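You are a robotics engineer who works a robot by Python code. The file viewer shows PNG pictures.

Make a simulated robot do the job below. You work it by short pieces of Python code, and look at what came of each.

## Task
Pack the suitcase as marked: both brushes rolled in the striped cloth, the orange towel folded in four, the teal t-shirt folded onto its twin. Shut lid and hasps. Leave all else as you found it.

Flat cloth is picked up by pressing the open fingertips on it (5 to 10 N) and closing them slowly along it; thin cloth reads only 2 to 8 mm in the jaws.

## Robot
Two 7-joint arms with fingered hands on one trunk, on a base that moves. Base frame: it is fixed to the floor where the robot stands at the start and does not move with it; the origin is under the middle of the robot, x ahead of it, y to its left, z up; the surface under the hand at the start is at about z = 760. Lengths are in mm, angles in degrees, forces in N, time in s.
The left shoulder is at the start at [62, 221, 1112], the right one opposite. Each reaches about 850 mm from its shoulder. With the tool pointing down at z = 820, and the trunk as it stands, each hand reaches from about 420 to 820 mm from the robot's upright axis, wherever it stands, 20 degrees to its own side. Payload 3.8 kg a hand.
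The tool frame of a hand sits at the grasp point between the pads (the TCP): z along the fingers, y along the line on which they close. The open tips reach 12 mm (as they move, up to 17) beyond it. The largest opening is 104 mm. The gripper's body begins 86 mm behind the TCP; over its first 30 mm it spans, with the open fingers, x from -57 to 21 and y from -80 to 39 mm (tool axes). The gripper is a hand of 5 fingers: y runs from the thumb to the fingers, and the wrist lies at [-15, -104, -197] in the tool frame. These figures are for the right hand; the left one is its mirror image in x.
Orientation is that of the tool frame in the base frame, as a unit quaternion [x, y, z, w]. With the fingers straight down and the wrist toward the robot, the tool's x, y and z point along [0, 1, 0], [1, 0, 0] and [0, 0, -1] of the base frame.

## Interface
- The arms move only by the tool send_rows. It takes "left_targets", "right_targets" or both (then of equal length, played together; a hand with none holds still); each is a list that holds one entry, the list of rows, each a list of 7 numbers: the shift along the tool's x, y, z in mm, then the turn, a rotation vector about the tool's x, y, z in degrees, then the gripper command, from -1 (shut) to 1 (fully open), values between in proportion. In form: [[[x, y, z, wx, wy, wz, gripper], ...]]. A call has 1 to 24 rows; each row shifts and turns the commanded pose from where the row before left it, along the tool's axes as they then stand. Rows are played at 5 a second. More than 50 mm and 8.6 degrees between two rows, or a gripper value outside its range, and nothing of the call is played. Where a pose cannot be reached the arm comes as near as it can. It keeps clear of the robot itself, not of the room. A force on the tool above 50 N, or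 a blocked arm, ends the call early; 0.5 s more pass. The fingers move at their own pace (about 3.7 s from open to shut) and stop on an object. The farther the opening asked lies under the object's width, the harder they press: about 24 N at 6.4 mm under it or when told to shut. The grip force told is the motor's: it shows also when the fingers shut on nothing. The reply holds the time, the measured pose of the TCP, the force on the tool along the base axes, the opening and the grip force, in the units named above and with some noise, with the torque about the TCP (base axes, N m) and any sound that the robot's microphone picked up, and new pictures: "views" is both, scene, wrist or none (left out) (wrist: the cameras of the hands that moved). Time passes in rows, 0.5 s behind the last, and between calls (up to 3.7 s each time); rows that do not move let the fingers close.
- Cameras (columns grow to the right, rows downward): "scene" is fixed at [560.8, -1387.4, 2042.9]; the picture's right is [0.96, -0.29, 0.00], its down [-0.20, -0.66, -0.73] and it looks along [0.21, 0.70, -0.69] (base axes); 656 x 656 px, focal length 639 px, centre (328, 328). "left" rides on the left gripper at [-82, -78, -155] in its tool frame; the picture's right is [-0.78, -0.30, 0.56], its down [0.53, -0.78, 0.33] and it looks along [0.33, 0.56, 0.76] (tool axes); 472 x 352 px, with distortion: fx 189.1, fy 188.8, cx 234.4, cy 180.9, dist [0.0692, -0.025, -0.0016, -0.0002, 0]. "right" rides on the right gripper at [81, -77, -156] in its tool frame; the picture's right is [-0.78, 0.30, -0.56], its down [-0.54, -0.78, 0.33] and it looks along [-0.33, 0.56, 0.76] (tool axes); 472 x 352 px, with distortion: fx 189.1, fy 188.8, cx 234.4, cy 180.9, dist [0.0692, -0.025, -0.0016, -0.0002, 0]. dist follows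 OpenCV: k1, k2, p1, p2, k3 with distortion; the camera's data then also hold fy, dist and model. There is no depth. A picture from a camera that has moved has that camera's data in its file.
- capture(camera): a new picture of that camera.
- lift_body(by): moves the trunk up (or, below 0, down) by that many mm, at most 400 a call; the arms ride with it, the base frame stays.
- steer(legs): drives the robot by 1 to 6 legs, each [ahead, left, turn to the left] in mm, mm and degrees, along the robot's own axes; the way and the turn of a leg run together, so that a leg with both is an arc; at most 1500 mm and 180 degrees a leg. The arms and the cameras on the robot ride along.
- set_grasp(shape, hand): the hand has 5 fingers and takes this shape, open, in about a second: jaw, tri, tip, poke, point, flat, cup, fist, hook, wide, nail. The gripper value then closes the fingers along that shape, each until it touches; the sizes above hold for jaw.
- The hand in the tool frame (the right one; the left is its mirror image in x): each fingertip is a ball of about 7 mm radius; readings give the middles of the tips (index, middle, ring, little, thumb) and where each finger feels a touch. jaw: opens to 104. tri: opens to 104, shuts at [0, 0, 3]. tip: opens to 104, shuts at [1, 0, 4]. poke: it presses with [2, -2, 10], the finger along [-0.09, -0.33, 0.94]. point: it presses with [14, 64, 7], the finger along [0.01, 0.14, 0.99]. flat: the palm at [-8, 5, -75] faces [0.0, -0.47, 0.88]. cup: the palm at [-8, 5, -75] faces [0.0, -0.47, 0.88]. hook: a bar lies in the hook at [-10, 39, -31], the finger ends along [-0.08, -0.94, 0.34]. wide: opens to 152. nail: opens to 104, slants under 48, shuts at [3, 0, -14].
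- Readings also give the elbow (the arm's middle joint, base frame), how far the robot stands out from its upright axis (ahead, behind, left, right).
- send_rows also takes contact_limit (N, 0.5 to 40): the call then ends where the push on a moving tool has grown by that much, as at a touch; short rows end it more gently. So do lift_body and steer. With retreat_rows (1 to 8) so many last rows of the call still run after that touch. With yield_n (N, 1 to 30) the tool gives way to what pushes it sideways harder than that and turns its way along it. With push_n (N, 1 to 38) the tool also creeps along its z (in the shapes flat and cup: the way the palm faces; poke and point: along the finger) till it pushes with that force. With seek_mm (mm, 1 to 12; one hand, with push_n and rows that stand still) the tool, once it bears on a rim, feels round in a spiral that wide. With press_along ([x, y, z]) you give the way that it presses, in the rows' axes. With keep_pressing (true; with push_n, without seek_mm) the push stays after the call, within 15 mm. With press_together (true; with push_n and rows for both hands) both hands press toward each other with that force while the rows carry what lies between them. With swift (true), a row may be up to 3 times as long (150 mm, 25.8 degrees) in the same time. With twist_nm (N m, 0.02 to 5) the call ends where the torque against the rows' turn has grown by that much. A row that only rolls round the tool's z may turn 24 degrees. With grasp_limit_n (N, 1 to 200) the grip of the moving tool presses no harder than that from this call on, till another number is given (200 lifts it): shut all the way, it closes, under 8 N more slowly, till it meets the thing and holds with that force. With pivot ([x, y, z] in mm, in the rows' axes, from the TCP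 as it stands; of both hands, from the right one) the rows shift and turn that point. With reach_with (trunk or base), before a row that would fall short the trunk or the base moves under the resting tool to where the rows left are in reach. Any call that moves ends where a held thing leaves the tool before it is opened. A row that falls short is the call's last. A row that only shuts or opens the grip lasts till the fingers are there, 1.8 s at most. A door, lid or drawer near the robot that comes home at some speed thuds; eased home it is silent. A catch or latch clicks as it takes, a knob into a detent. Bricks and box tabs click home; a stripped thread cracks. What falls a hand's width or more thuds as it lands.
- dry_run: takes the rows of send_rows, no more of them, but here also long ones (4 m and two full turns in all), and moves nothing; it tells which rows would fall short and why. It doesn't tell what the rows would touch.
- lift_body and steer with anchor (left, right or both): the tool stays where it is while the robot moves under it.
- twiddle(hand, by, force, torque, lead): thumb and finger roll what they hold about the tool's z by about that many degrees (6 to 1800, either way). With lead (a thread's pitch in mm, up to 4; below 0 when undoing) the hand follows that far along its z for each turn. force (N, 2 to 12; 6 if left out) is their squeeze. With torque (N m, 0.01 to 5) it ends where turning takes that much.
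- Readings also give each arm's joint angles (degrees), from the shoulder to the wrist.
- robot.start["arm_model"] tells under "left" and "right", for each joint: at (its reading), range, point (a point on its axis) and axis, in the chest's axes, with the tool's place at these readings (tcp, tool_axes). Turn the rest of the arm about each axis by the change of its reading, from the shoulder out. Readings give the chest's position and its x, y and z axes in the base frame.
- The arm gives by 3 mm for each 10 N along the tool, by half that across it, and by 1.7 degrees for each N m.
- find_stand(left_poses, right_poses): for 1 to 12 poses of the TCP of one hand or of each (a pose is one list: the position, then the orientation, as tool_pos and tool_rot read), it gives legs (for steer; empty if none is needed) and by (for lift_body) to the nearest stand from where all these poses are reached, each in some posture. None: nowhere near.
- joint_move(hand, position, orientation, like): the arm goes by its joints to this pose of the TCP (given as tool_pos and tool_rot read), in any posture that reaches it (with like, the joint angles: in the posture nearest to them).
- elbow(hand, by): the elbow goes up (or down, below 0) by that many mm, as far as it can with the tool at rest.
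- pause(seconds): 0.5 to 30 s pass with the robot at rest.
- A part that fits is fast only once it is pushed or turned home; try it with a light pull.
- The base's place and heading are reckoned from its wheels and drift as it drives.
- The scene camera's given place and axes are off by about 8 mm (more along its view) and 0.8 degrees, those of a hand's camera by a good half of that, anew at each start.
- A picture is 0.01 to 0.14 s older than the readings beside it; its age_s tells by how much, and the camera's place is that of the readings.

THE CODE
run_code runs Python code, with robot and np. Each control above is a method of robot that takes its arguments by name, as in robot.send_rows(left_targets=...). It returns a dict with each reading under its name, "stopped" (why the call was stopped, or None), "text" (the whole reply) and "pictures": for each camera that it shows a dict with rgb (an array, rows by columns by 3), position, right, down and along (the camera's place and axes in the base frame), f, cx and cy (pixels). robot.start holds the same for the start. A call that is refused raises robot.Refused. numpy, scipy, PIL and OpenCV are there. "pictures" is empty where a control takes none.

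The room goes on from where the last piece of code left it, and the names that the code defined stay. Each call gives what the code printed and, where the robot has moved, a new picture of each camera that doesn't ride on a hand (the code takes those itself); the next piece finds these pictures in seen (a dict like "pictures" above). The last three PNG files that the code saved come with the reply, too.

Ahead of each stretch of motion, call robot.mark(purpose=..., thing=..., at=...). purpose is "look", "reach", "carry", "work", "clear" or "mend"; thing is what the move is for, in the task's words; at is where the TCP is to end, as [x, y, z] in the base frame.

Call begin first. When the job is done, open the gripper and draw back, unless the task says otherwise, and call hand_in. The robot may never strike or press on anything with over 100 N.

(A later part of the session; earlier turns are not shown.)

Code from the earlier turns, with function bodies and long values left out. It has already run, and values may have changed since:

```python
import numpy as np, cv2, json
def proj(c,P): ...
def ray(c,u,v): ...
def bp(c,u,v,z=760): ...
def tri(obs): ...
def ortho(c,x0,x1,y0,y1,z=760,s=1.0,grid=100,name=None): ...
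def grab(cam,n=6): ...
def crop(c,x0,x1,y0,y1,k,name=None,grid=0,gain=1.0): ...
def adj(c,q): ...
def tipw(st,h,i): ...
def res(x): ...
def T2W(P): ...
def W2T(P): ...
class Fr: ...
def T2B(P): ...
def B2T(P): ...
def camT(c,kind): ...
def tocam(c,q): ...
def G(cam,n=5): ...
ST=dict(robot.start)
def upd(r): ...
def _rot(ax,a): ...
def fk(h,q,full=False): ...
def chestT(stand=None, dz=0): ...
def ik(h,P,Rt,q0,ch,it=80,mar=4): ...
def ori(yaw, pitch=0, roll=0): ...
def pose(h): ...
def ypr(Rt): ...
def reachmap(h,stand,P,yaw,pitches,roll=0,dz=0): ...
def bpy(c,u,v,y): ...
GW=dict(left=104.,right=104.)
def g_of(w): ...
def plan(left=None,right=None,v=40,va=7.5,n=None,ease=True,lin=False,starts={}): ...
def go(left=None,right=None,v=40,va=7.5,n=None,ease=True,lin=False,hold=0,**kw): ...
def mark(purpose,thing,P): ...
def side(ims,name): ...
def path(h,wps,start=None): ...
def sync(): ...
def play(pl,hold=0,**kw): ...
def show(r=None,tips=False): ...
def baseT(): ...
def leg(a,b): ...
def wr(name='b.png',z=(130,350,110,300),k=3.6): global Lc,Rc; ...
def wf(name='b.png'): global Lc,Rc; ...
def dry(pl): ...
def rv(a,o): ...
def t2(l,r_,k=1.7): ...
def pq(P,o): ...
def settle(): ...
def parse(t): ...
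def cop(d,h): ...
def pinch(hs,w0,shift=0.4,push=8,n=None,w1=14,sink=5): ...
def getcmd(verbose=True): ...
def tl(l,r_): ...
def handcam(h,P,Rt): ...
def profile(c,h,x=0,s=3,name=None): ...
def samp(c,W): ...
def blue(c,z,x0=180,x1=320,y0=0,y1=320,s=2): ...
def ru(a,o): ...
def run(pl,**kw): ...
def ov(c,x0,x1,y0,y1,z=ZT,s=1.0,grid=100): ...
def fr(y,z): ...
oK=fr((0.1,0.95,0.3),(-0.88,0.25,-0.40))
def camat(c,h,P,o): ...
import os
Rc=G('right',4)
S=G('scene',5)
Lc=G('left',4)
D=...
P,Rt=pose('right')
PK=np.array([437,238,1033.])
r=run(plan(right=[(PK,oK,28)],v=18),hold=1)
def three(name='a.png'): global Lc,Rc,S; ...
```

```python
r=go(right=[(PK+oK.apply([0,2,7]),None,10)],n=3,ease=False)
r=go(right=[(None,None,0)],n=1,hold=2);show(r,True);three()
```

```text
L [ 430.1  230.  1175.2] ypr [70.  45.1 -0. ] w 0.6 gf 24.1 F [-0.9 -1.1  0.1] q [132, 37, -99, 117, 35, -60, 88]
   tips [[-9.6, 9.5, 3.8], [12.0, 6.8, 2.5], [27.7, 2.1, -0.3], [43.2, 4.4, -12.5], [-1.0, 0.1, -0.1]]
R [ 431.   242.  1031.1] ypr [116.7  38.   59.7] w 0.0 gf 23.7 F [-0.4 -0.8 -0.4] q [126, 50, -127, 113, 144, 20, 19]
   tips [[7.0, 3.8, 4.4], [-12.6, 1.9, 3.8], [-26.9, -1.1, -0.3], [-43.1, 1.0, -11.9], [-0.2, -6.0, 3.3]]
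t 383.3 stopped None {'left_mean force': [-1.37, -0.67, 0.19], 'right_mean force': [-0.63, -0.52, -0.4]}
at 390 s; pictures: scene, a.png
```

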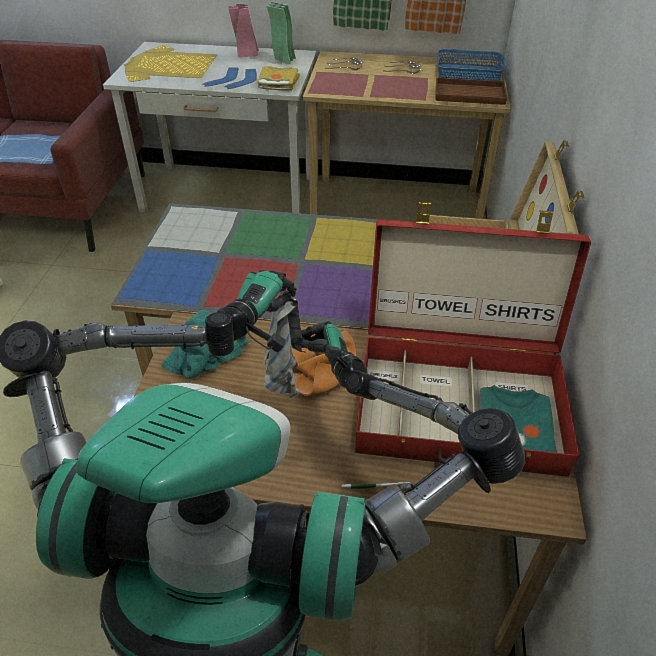

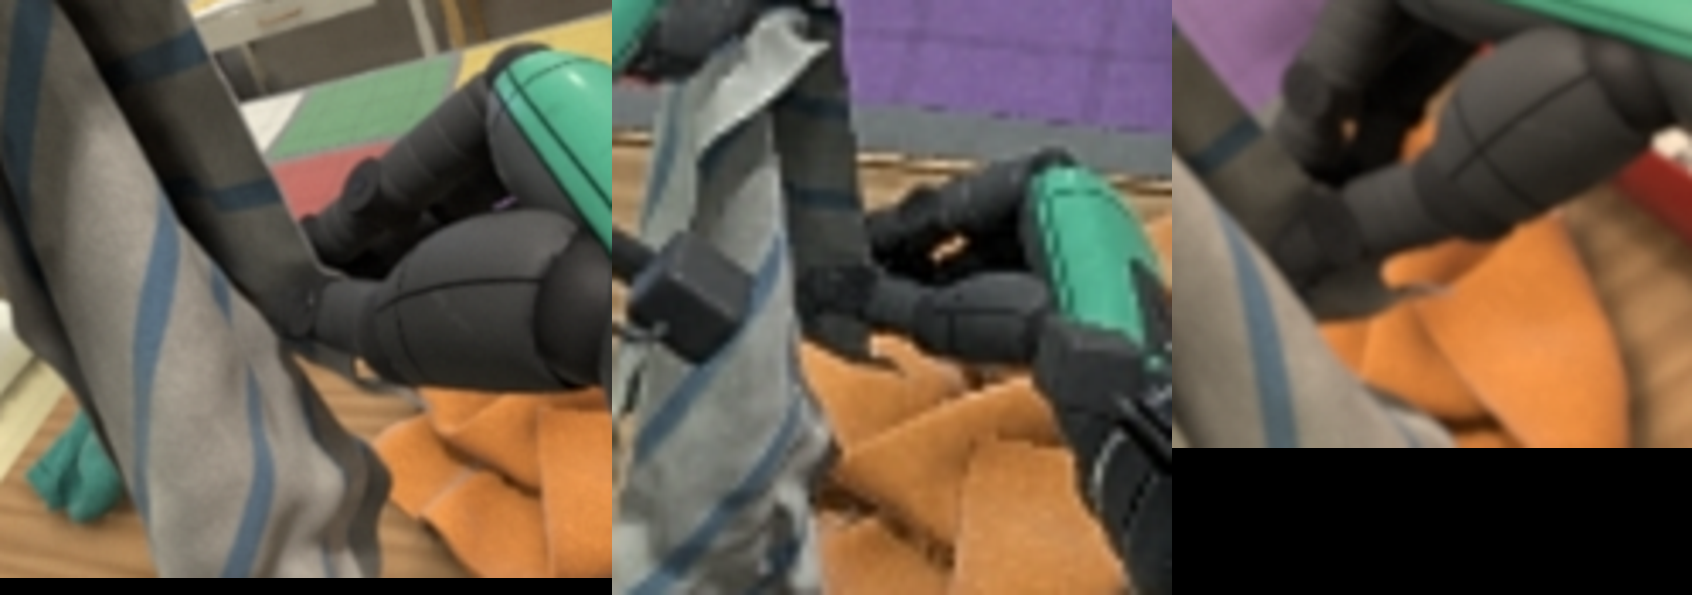

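```python
pl=plan(left=[((400,225,1135),(66,45),0),((385,215,1095),(62,40),0)],right=[((500,232,1060),ori(117,40,30),0),((532,215,1095),(120,40),0)],v=25,va=7)
mark('mend','striped cloth',[532,215,1095])
r=run(pl,hold=3);show(r,True)
robot.pause(seconds=1.5)
S=G('scene',6);Lc=G('left',4);Rc=G('right',4)
side([crop(S,235,375,290,430,5,gain=1.3,grid=20),crop(Lc,150,400,170,352,2.4,gain=1.4),crop(Rc,70,320,170,352,2.4,gain=1.4)],'a.png')
```

```text
NOT RUN: right hand would fall short: row 7, 8, 9 (row 7: joint 3, 5 at its end (1 is at the shoulder); short by 10.0 mm and 5.0 degrees; another posture of the arm reaches the last pose; with reach_with the robot looks for a place from which the rows are in reach)
Traceback (most recent call last):
  File "code103", line 4, in <module>
    r=run(pl,hold=3);show(r,True)
  File "code61", line 4, in run
    if 'short' in t or 'would' in t: print('NOT RUN:',t);raise RuntimeError('reach')
                                                         ^^^^^^^^^^^^^^^^^^^^^^^^^^^
RuntimeError: reach
at 390 s; pictures: scene
```

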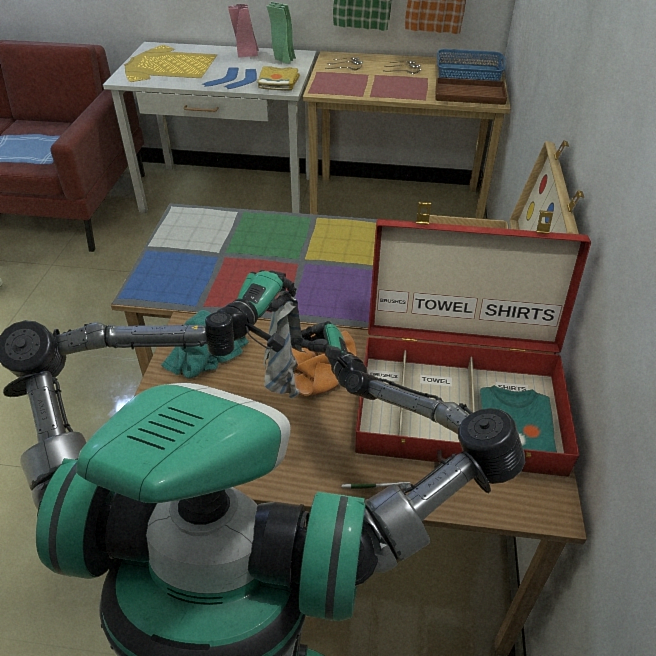

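```python
import itertools
good=[]
for mid,end in itertools.product([(117,20,55),(105,20,45),(95,30,50),(90,20,40),(100,10,50),(110,10,35)],[(110,25,0),(100,30,0),(110,20,15),(100,30,20),(120,15,0)]):
    pl=plan(left=[((400,225,1135),(66,42),0),((385,215,1090),(62,35),0)],right=[((495,232,1050),ori(*mid),0),((532,215,1090),ori(*end),0)],v=25,va=7)
    t=dry(pl);print(mid,end,len(pl['right']['rows']),t[:90])
```

```text
(117, 20, 55) (110, 25, 0) 12 every row is in reach
(117, 20, 55) (100, 30, 0) 13 every row is in reach
(117, 20, 55) (110, 20, 15) 10 every row is in reach
(117, 20, 55) (100, 30, 20) 10 every row is in reach
(117, 20, 55) (120, 15, 0) 12 every row is in reach
(105, 20, 45) (110, 25, 0) 11 right hand would fall short: row 4 (row 4: joint 3, 5 at its end (1 is at the shoulder); s
(105, 20, 45) (100, 30, 0) 11 right hand would fall short: row 4, 5, 6, 7, 8, 9, 10 (row 4: joint 3, 5 at its end (1 is 
(105, 20, 45) (110, 20, 15) 9 every row is in reach
(105, 20, 45) (100, 30, 20) 8 right hand would fall short: row 4, 5, 6, 7, 8 (row 4: joint 3 at its end (1 is at the sho
(105, 20, 45) (120, 15, 0) 11 every row is in reach
(95, 30, 50) (110, 25, 0) 12 right hand would fall short: row 3, 4, 5, 6, 7, 8, 9, 10, 11 (row 3: joint 3, 5 at its end
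(95, 30, 50) (100, 30, 0) 11 right hand would fall short: row 3, 4, 5, 6, 7, 8, 9, 10 (row 3: joint 3, 5 at its end (1 
(95, 30, 50) (110, 20, 15) 10 right hand would fall short: row 3, 4, 5, 6, 7, 8, 9 (row 3: joint 3, 5 at its end (1 is a
(95, 30, 50) (100, 30, 20) 9 right hand would fall short: row 3, 4, 5, 6, 7, 8, 9 (row 3: joint 3, 5 at its end (1 is a
(95, 30, 50) (120, 15, 0) 13 right hand would fall short: row 3, 4, 6, 8, 9, 10, 11, 12 (row 3: joint 3, 5 at its end (
(90, 20, 40) (110, 25, 0) 11 right hand would fall short: row 3, 4, 5, 7, 9, 10 (row 3: joint 3, 5 at its end (1 is at 
(90, 20, 40) (100, 30, 0) 11 right hand would fall short: row 3, 4, 5, 6, 7, 8, 9, 10 (row 3: joint 3, 5 at its end (1 
(90, 20, 40) (110, 20, 15) 10 right hand would fall short: row 3, 4, 5, 9 (row 3: joint 3, 5 at its end (1 is at the sho
(90, 20, 40) (100, 30, 20) 8 right hand would fall short: row 3, 4, 5, 6, 7 (row 3: joint 3, 5 at its end (1 is at the 
(90, 20, 40) (120, 15, 0) 12 right hand would fall short: row 3, 4, 6, 9 (row 3: joint 3, 5 at its end (1 is at the sho
(100, 10, 50) (110, 25, 0) 12 every row is in reach
(100, 10, 50) (100, 30, 0) 12 every row is in reach
(100, 10, 50) (110, 20, 15) 9 every row is in reach
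(100, 10, 50) (100, 30, 20) 9 every row is in reach
(100, 10, 50) (120, 15, 0) 12 every row is in reach
(110, 10, 35) (110, 25, 0) 12 every row is in reach
(110, 10, 35) (100, 30, 0) 12 every row is in reach
(110, 10, 35) (110, 20, 15) 10 every row is in reach
(110, 10, 35) (100, 30, 20) 11 every row is in reach
(110, 10, 35) (120, 15, 0) 12 every row is in reach
at 399 s; pictures: scene
```

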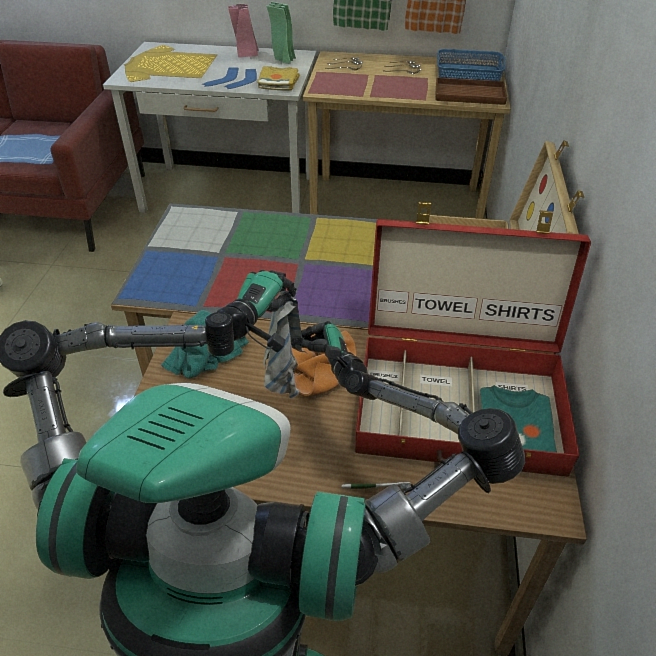

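```python
pl=plan(left=[((400,225,1135),(66,42),0),((385,215,1090),(62,35),0)],right=[((495,232,1050),ori(117,20,55),0),((532,215,1090),ori(112,22,12),0)],v=25,va=7)
mark('mend','striped cloth',[532,215,1090])
r=run(pl,hold=6);show(r,True)
S=G('scene',4);Lc=G('left',3);Rc=G('right',3)
side([crop(S,235,375,290,430,5,gain=1.3,grid=20),crop(Lc,150,400,170,352,2.2,gain=1.4),crop(Rc,70,320,170,352,2.2,gain=1.4)],'a.png')
```

```text
!! off by left [ 2.7 -1.9  0.1]
L [ 387.7  213.1 1090.1] ypr [61.5 34.9 -0.2] w 0.0 gf 23.9 F [ 6.2 -1.5  1. ] q [129, 49, -105, 123, 40, -46, 78]
   tips [[-11.4, 11.1, 5.5], [11.9, 5.5, 3.6], [27.7, 2.1, -0.3], [43.2, 4.4, -12.5], [-1.0, 1.6, 0.8]]
R [ 530.2  215.  1090.3] ypr [112.2  22.1  11.9] w 0.0 gf 24.0 F [-7.6 -0.3 -1.3] q [139, 61, -114, 115, 83, -37, 46]
   tips [[6.9, 4.2, 5.5], [-11.8, 2.8, 3.5], [-26.9, -1.1, -0.3], [-43.1, 1.0, -11.9], [-0.3, -3.9, 4.9]]
t 401.9 stopped None {'left_mean force': [5.37, -4.08, 1.12], 'right_mean force': [-7.16, 3.16, -1.38]}
at 405 s; pictures: scene, a.png
```

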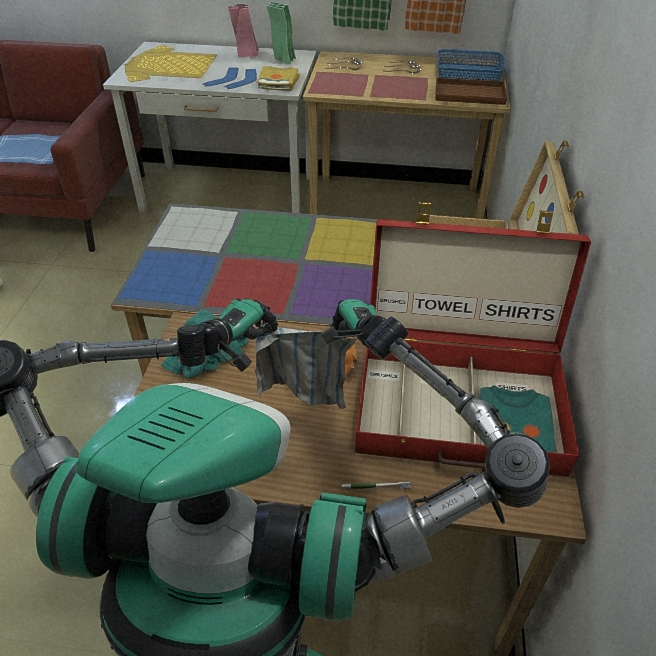

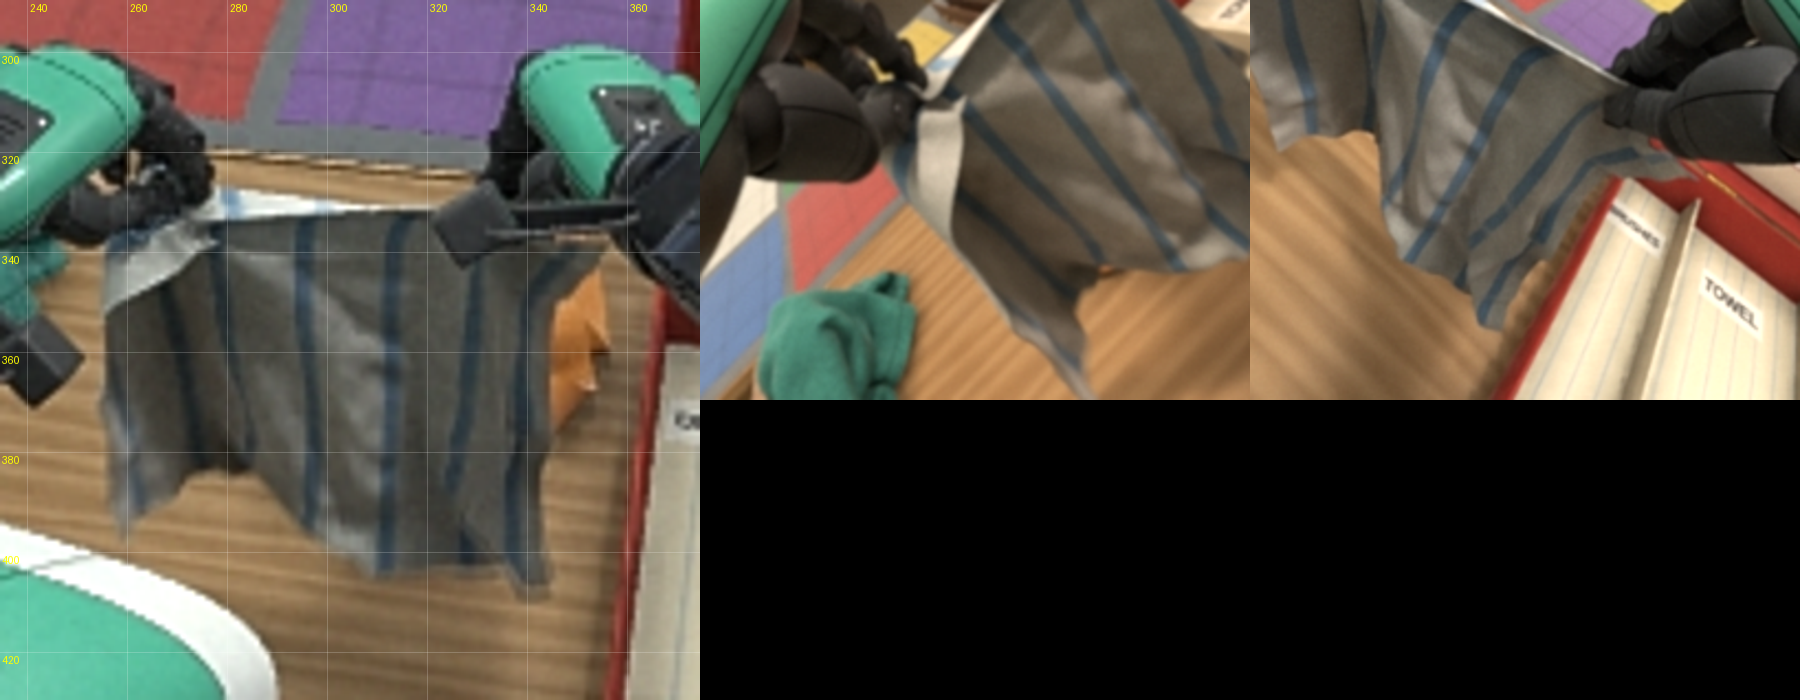

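```python
wl=[((350,90,1075),(55,22),0),((338,42,1020),(50,12),0),((337,120,945),(52,12),0),((337,215,850),(55,12),0),((337,280,790),(58,12),0),((337,288,783),(58,12),0)]
wr_=[((486,90,1075),ori(122,18,5),0),((474,42,1020),ori(130,12,0),0),((475,120,945),ori(128,12,0),0),((475,215,850),ori(125,12,0),0),((475,280,790),ori(122,12,0),0),((475,288,783),ori(122,12,0),0)]
pl=plan(left=wl,right=wr_,v=24,va=6);t=dry(pl);print(t[:500],len(pl['left']['rows']))
if 'short' not in t:
    mark('mend','striped cloth',[475,288,783])
    r=play(pl);show(r);wf('w.png')
```

```text
left hand would fall short: row 8, 9 (row 8: joint 4 at its end (1 is at the shoulder); short by 12.0 mm and 1.0 degrees; another posture of the arm reaches the last pose; with reach_with the robot looks for a place from which the rows are in reach) 24
at 405 s; pictures: scene
```

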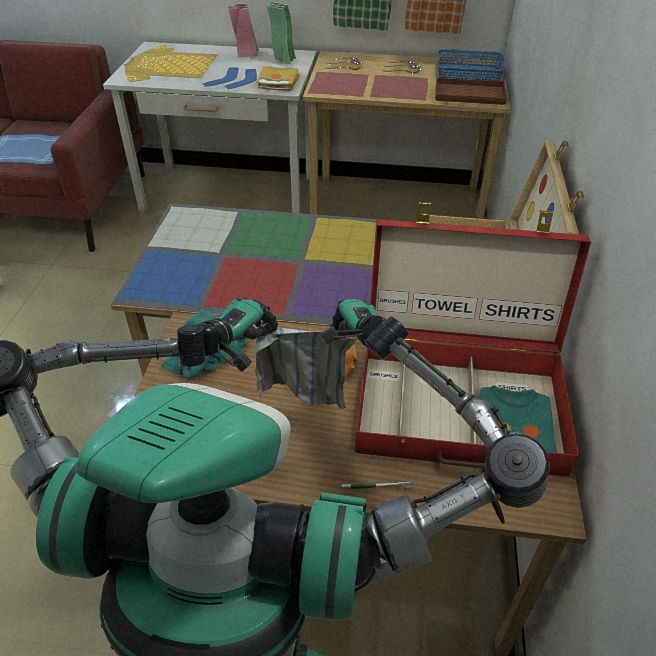

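```python
wl=[((350,100,1075),(58,15),0),((338,50,1020),(55,2),0),((337,122,945),(55,6),0),((337,215,850),(56,10),0),((337,280,790),(58,10),0),((337,288,783),(58,10),0)]
wr_=[((486,100,1075),ori(120,14,5),0),((474,50,1020),ori(125,2,0),0),((475,122,945),ori(125,6,0),0),((475,215,850),ori(124,10,0),0),((475,280,790),ori(122,10,0),0),((475,288,783),ori(122,10,0),0)]
pl=plan(left=wl,right=wr_,v=24,va=6);t=dry(pl);print(t[:500],len(pl['left']['rows']))
if 'short' not in t:
    mark('mend','striped cloth',[475,288,783])
    r=play(pl);show(r);wf('w.png')
```

```text
every row is in reach 24
!! off by left [ 3.  -1.3  0.1]
!! off by right [-2.7  0.1 -0.4]
L [340.  286.7 783.1] ypr [57.3  9.9 -0.4] w 0.0 gf 23.9 F [ 4.5 -0.2  0.5] q [103, 35, -120, 88, 51, -23, 56]
R [472.3 288.1 782.6] ypr [122.4  10.2   0.2] w 0.0 gf 24.0 F [-5.4 -0.5 -1. ] q [106, 30, -124, 84, 59, -17, 50]
t 410.3 stopped None {}
at 412 s; pictures: scene, w.png
```

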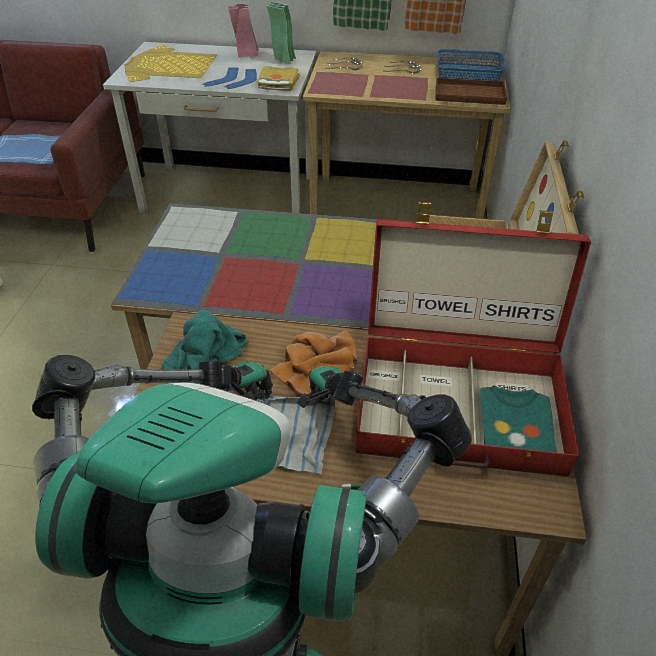

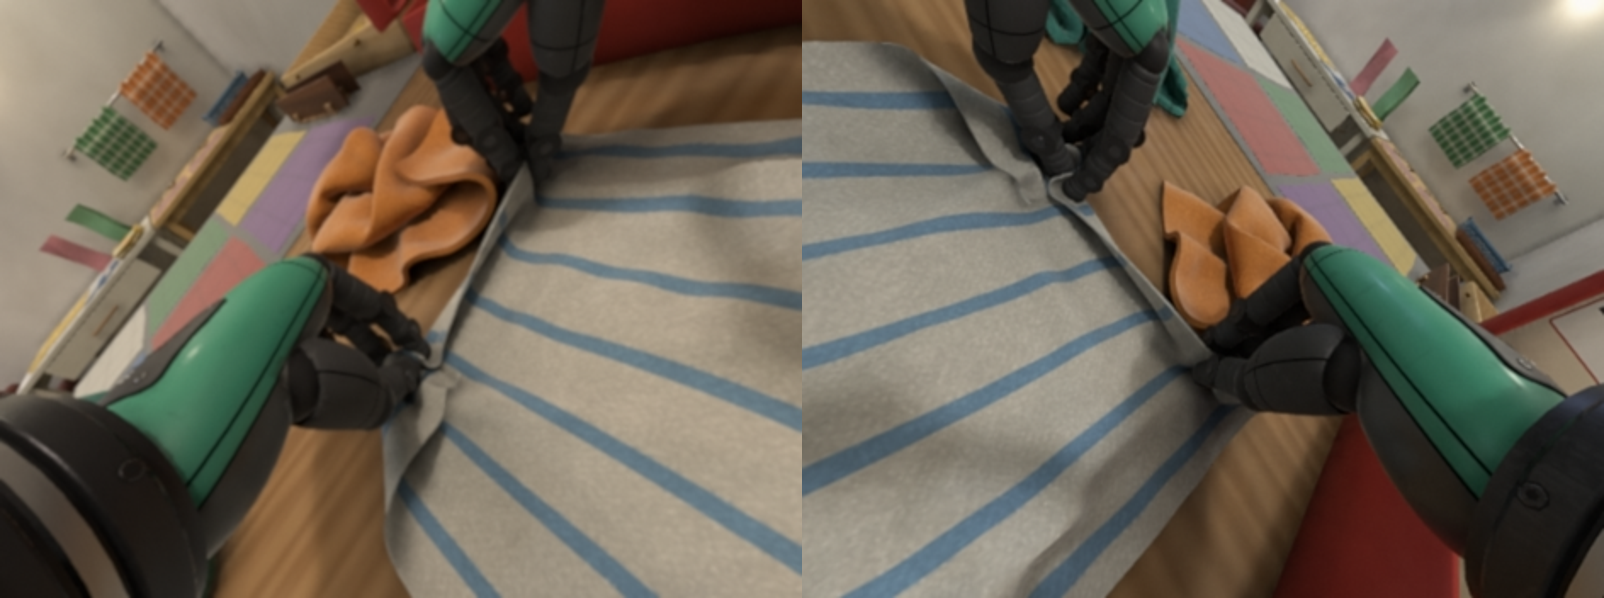

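```python
mark('clear','striped cloth',[560,170,880])
r=go(left=[((340,288,782),None,24)],right=[((472,288,782),None,24)],n=1,hold=1)
r=run(plan(left=[((335,288,810),(58,8),30),((235,190,885),(45,5),60)],right=[((477,288,810),(122,8),30),((560,150,895),(140,5),40)],v=35))
show(r);wf('w.png')
side([ortho(Lc,0,600,-20,380,764,1.5,50),ortho(Rc,0,600,-20,380,764,1.5,50)],'a.png')
```

```text
L [235.3 190.1 884.9] ypr [45.2  5.3 -0.1] w 59.8 gf 0.1 F [-0.1 -0.3  0.1] q [125, 64, -125, 113, 91, -32, 5]
R [559.6 150.8 895.2] ypr [140.    5.2   0.2] w 38.4 gf 0.1 F [-0.2 -0.3 -0.5] q [121, 66, -118, 116, 99, -36, -8]
t 415.9 stopped None {}
at 416 s; pictures: scene, w.png, a.png
```

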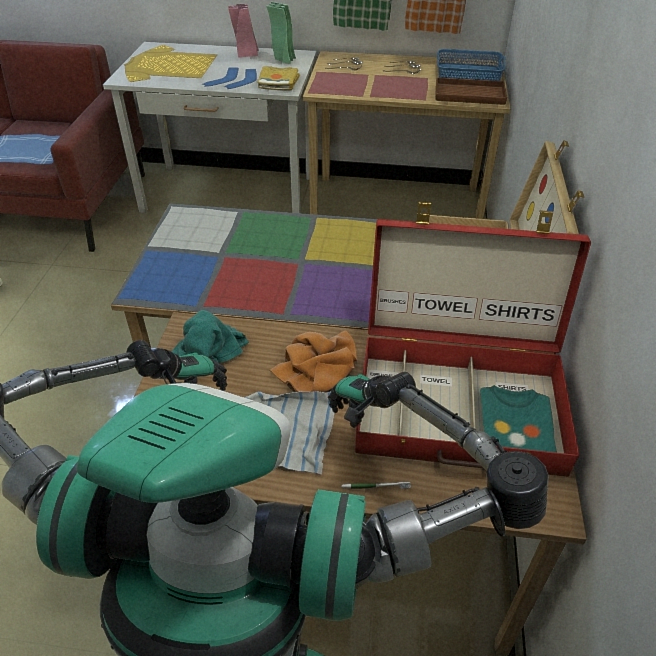

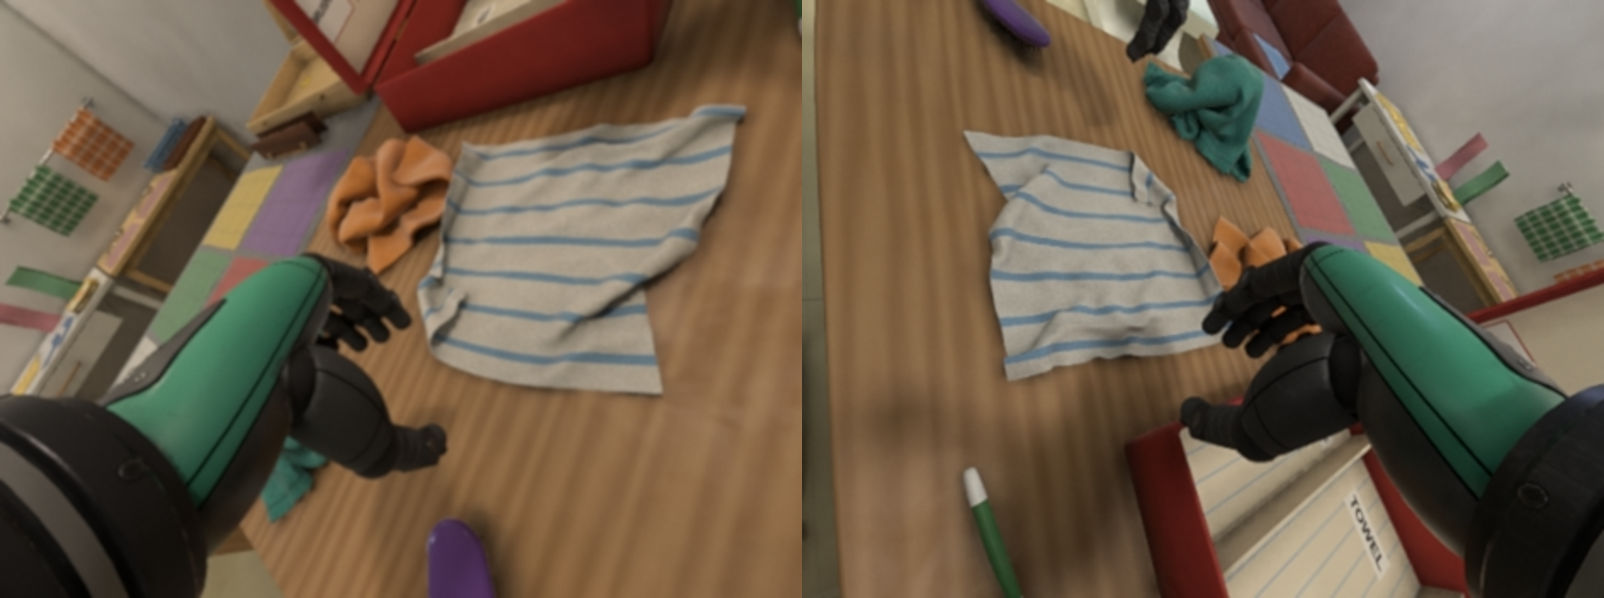

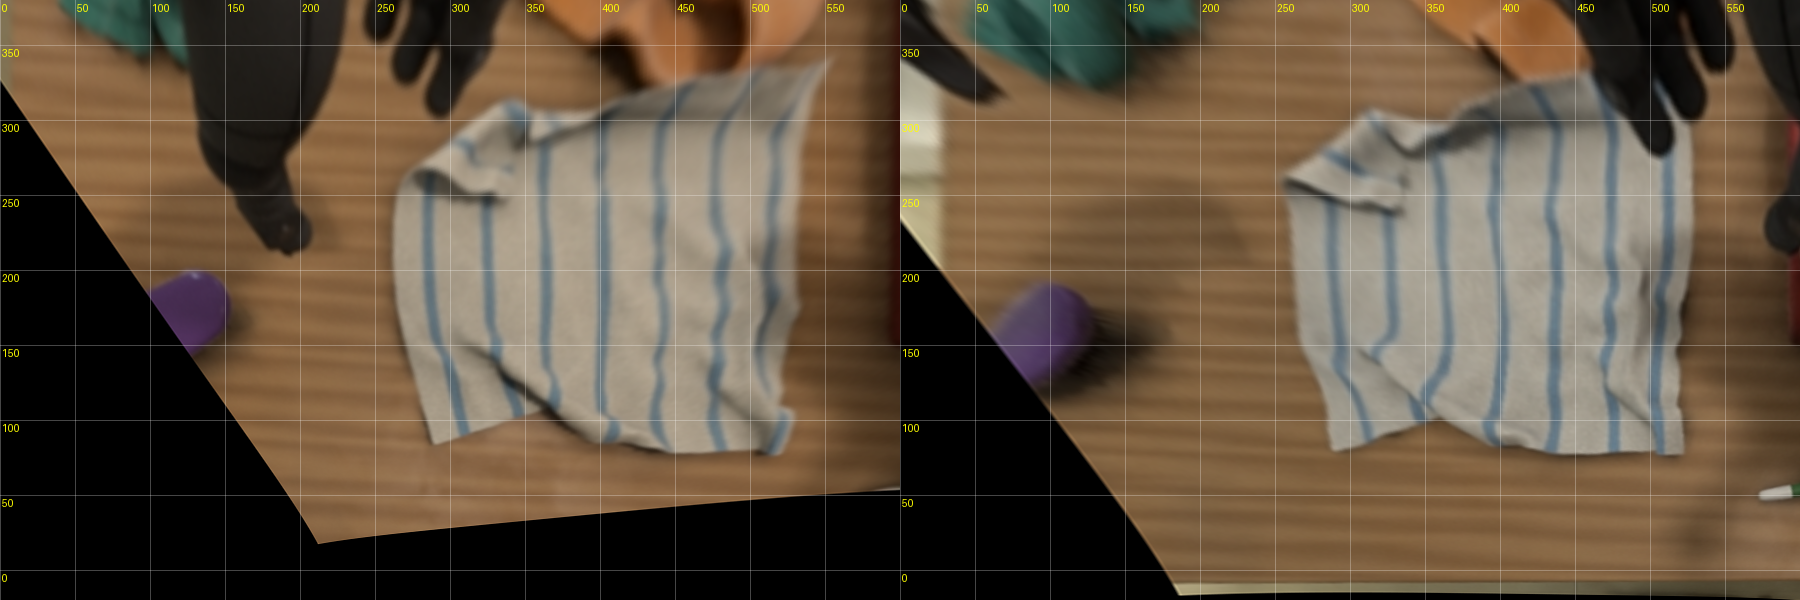

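```python
Lc=G('left',8);Rc=G('right',8)
side([crop(Lc,235,315,130,230,9,grid=10,gain=1.3),crop(Rc,175,255,75,175,9,grid=10,gain=1.3)],'a.png')
```

```text
at 416 s; pictures: a.png
```

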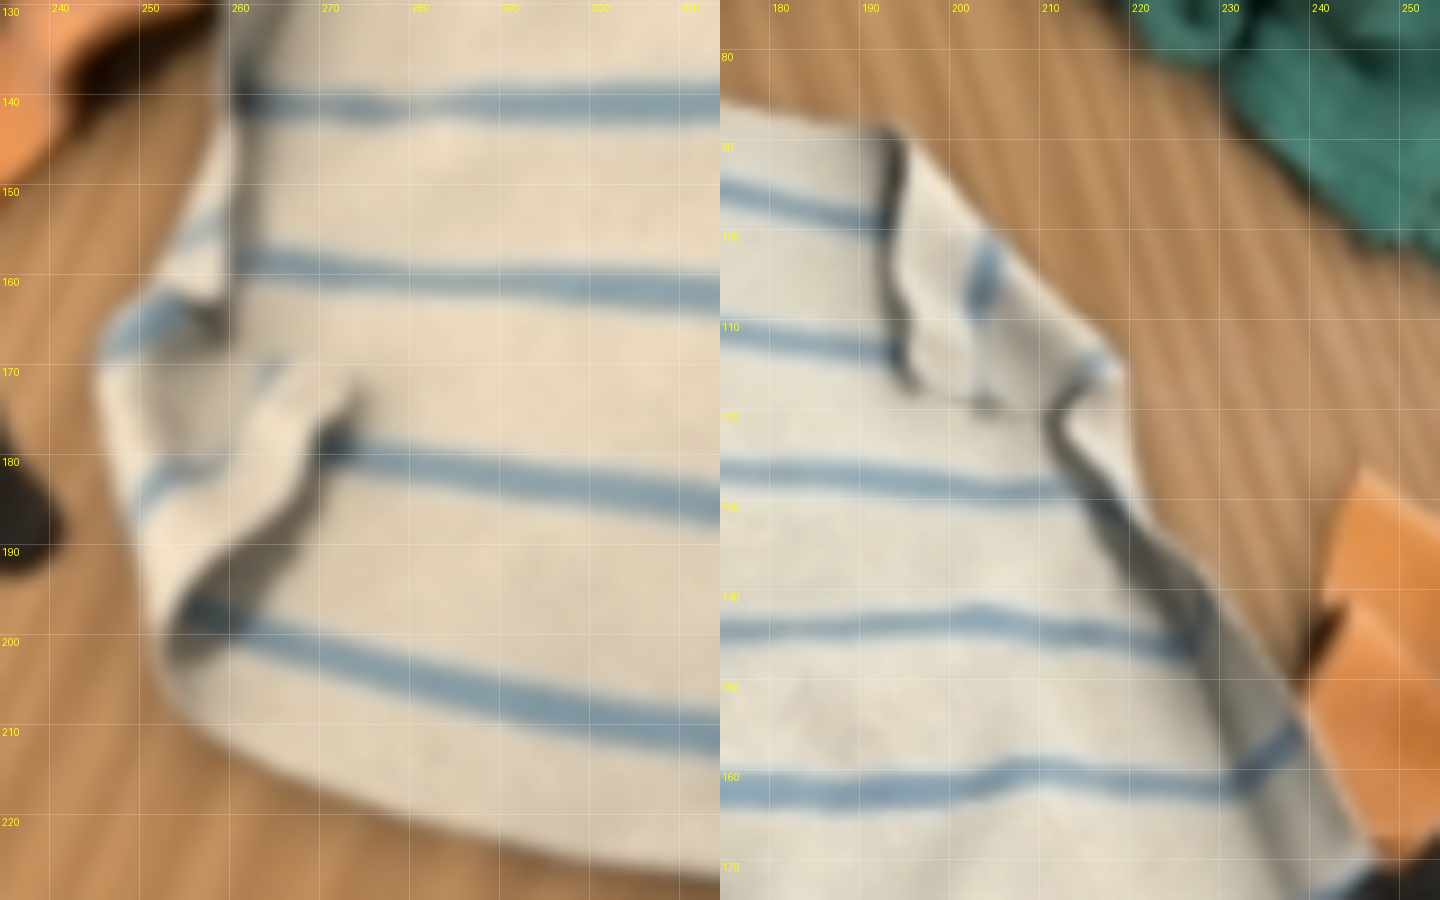

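```python
a=bp(Rc,970/1.7-472-.5,467/1.7-.5,769);b=bp(Rc,1010/1.7-472-.5,597/1.7-.5,769);print(a,b)
S=G('scene',6);print(bp(S,342,485.5,769),bp(S,411,484,769))
pl=plan(left=[((160,165,875),(85,3),66),((103,150,850),(119.5,0),70)],right=[((610,90,870),(115,3),40),((633,58,830),(98,0),40)],v=35,va=8)
mark('reach','hairbrush and toothbrush',[103,150,790])
r=run(pl)
r=upd(robot.set_grasp(shape='nail',hand='right'));GW['right']=104
show(r);wf('w.png')
side([ortho(Lc,-30,230,30,260,788,3,20),ortho(Rc,540,800,-40,190,769,3,20)],'a.png')
```

```text
[571.5  49.7 769. ] [648.5  60.8 769. ]
[574.6  56.9 769. ] [732.4  82.3 769. ]
L [103.4 149.3 850.2] ypr [119.6  -0.   -0.2] w 69.8 gf 0.1 F [-0.2 -0.2  0.1] q [120, 74, -123, 127, 48, -75, 94]
R [633.7  58.8 830.6] ypr [98.   0.1 -0.1] w 93.0 gf 0.0 F [-0.3 -0.3 -0.3] q [120, 86, -128, 140, 44, -54, 60]
t 419.5 stopped None {}
at 420 s; pictures: scene, w.png, a.png
```

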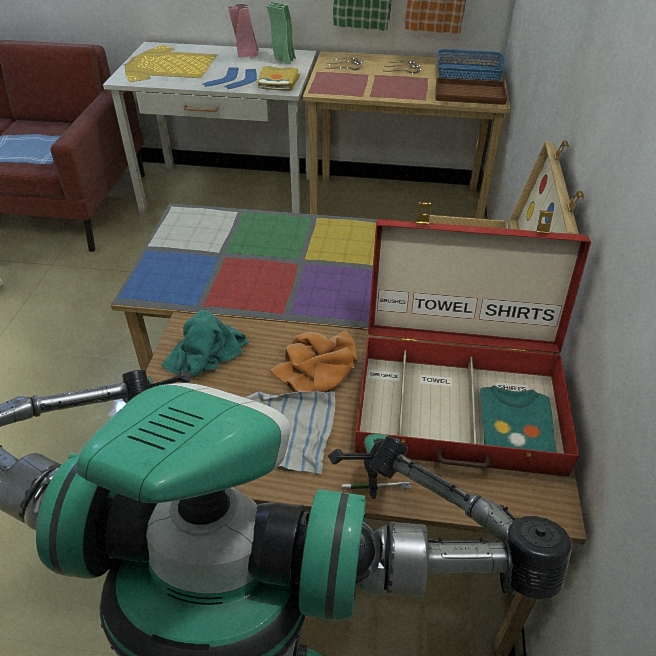

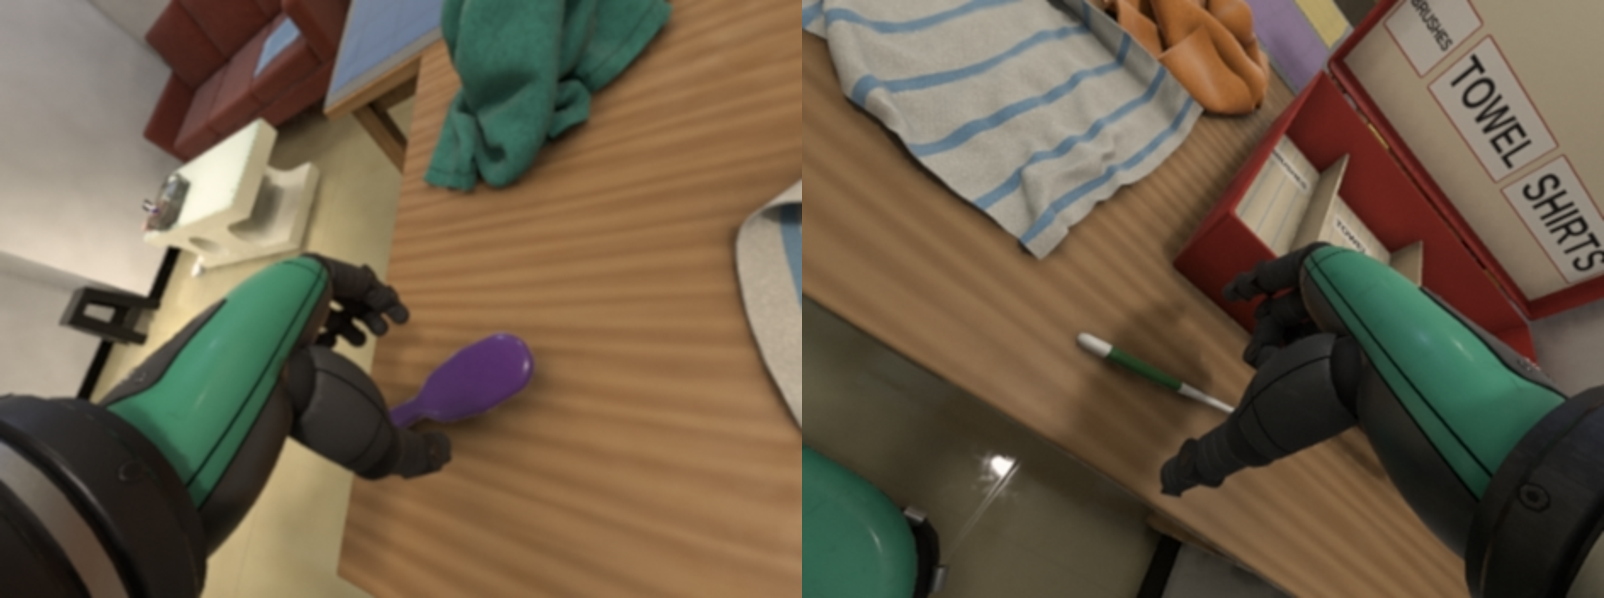

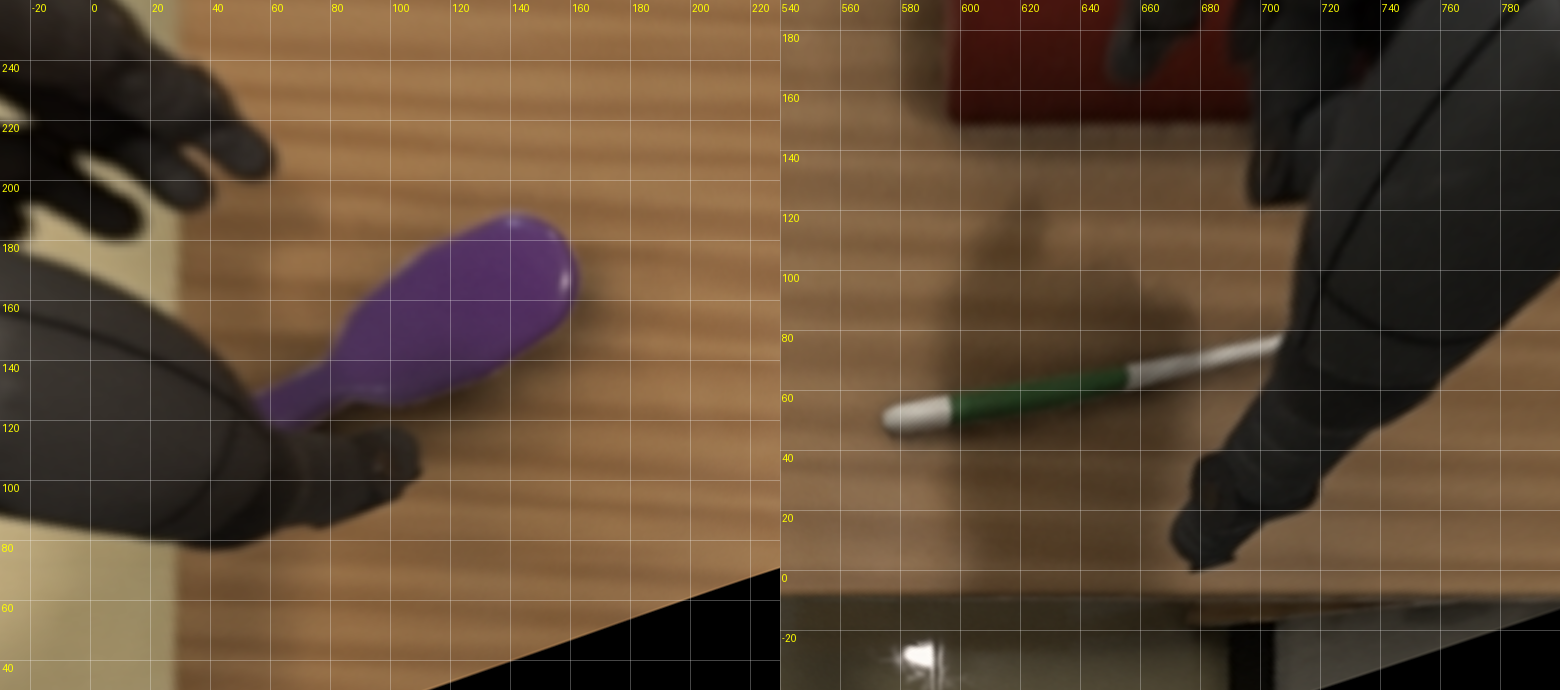

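```python
mark('reach','hairbrush and toothbrush',[117,154,786])
r=run(plan(left=[((115,153,815),(118,0),66),((117,154,786),(117.7,0),62)],right=[((635,62,812),(101,0),24),((635,62,800),(101,0),24)],v=14,ease=False),grasp_limit_n=8)
r=go(left=[(None,None,0)],right=[((635,62,762),None,24)],n=4,hold=1,grasp_limit_n=8)
show(r,True)
r=go(right=[(None,None,24)],n=3,push_n=3);print(pose('right')[0],ST['right_width'])
r=go(right=[(None,None,0)],n=1,hold=3,push_n=3,grasp_limit_n=7);show(r,True)
wf('w.png')
```

```text
L [116.8 153.8 786.1] ypr [117.5  -0.2  -0.1] w 39.7 gf 7.9 F [-0.2 -0.2  0. ] q [111, 68, -124, 122, 40, -69, 101]
   tips [[-6.1, 24.9, 3.8], [12.6, 25.5, 4.2], [28.2, 24.4, -0.9], [43.7, 23.2, -12.3], [-0.5, -28.7, 3.1]]
R [636.1  61.8 762. ] ypr [101.2   0.   -0.2] w 24.8 gf 0.0 F [-0.2 -0.6 -0.1] q [102, 81, -123, 133, 31, -45, 65]
   tips [[2.9, 18.9, -14.2], [-9.1, -4.4, -47.1], [-24.4, -7.2, -56.2], [-35.7, -8.1, -60.9], [0.9, -20.2, -14.7]]
t 422.8 stopped None {'left_touch': [[-5.3, 22.8, -1.8], [10.8, 21.3, 0.8], [27.0, 18.1, 0.0], None, [-0.8, -24.6, -0.8]]}
[636.4  62.7 758.1] 24.8
L [116.8 153.8 786. ] ypr [117.5  -0.2  -0.1] w 28.2 gf 8.0 F [-0.2 -0.2  0.2] q [111, 68, -124, 122, 40, -69, 101]
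   tips [[-6.4, 20.6, 4.1], [10.8, 19.1, 3.5], [27.0, 22.9, 0.3], [42.3, 16.8, -11.7], [0.4, -21.5, 2.1]]
R [635.8  62.9 757. ] ypr [101.1   0.1  -0.2] w 4.0 gf 7.3 F [-0.1 -0.4  3. ] q [101, 80, -123, 133, 30, -44, 66]
   tips [[4.0, 6.9, -14.0], [-9.5, -1.9, -58.8], [-25.3, -4.4, -65.3], [-36.3, -6.0, -70.0], [3.3, -11.0, -16.5]]
t 426.7 stopped None {'left_mean force': [-0.36, -0.14, 0.17], 'left_touch': [[-6.0, 20.1, -4.1], [10.7, 16.3, 0.9], [26.4, 17.2, -0.6], None, [-0.1, -20.0, -8.8]], 'right_mean force': [-0.11, 0.26, 3.52], 'right_touch': [[3.6, 1.9, -12.1], None, None, None, [3.4, -6.4, -14.4]]}
at 427 s; pictures: scene, w.png
```

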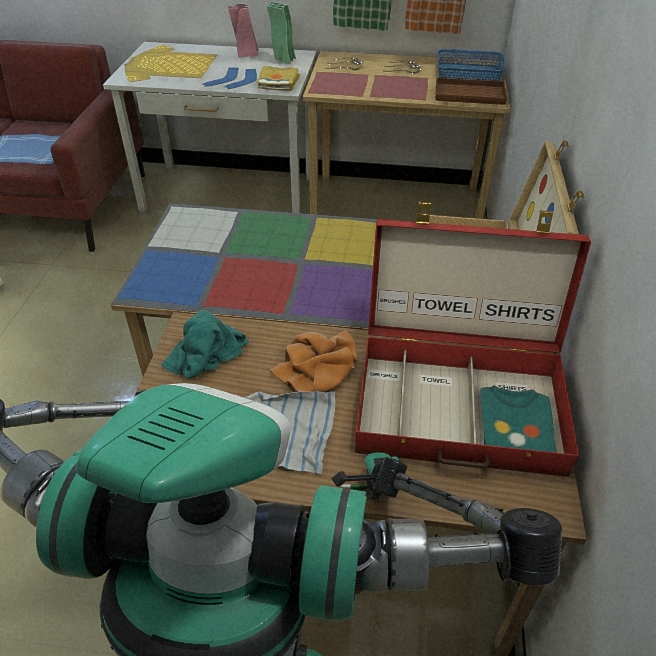

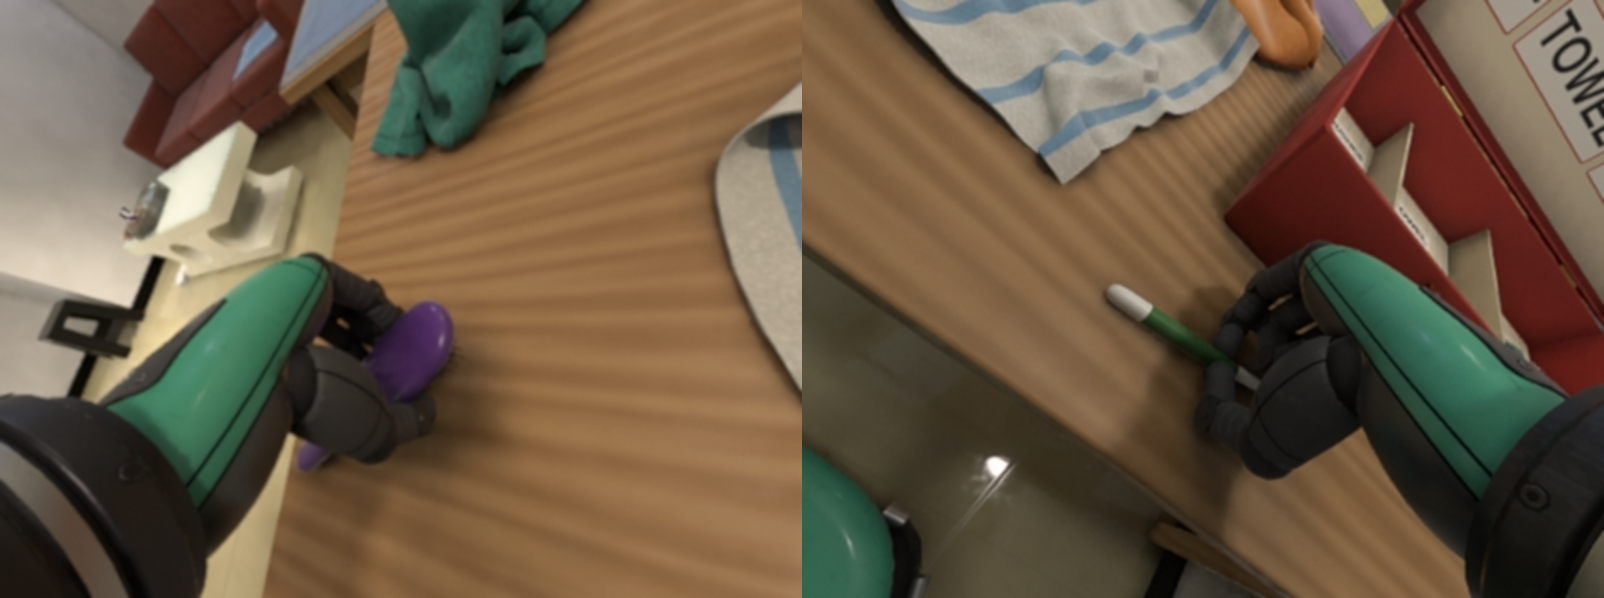

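```python
getcmd(False)
mark('carry','toothbrush',[392,243,762])
r=go(left=[((117,154,805),None,0)],right=[((636,63,780),None,0)],n=3,ease=False)
pl=plan(left=[((135,165,822),(112,0),0),((160,178,825),(106,0),0),((172,184,825),(103,0),0),((175,185,825),(102,0),0)],
        right=[((560,90,805),(98,0),0),((440,190,805),(92,0),0),((394,241,785),(90,0),0),((392,243,763),(90,0),0)],v=35)
r=run(pl);show(r);wf('w.png')
ortho(Rc,240,560,50,350,768,2.5,20,'a.png')
```

```text
L [175.4 184.5 825.2] ypr [102.2  -0.1  -0. ] w 29.4 gf 7.9 F [-0.3 -0.3 -0.2] q [114, 61, -121, 120, 47, -63, 88]
R [391.1 243.1 763. ] ypr [90.1 -0.2  0.2] w 3.4 gf 7.0 F [-0.3 -0.3 -0.5] q [95, 17, -107, 84, 47, -61, 84]
t 430.3 stopped None {'left_touch': [[-5.5, 18.7, -2.6], [10.2, 16.7, 0.4], [25.0, 16.1, -1.0], None, [-0.3, -20.2, -7.4]], 'right_touch': [[2.8, 1.4, -12.3], None, None, None, [3.4, -5.8, -13.5]]}
at 430 s; pictures: scene, w.png, a.png
```

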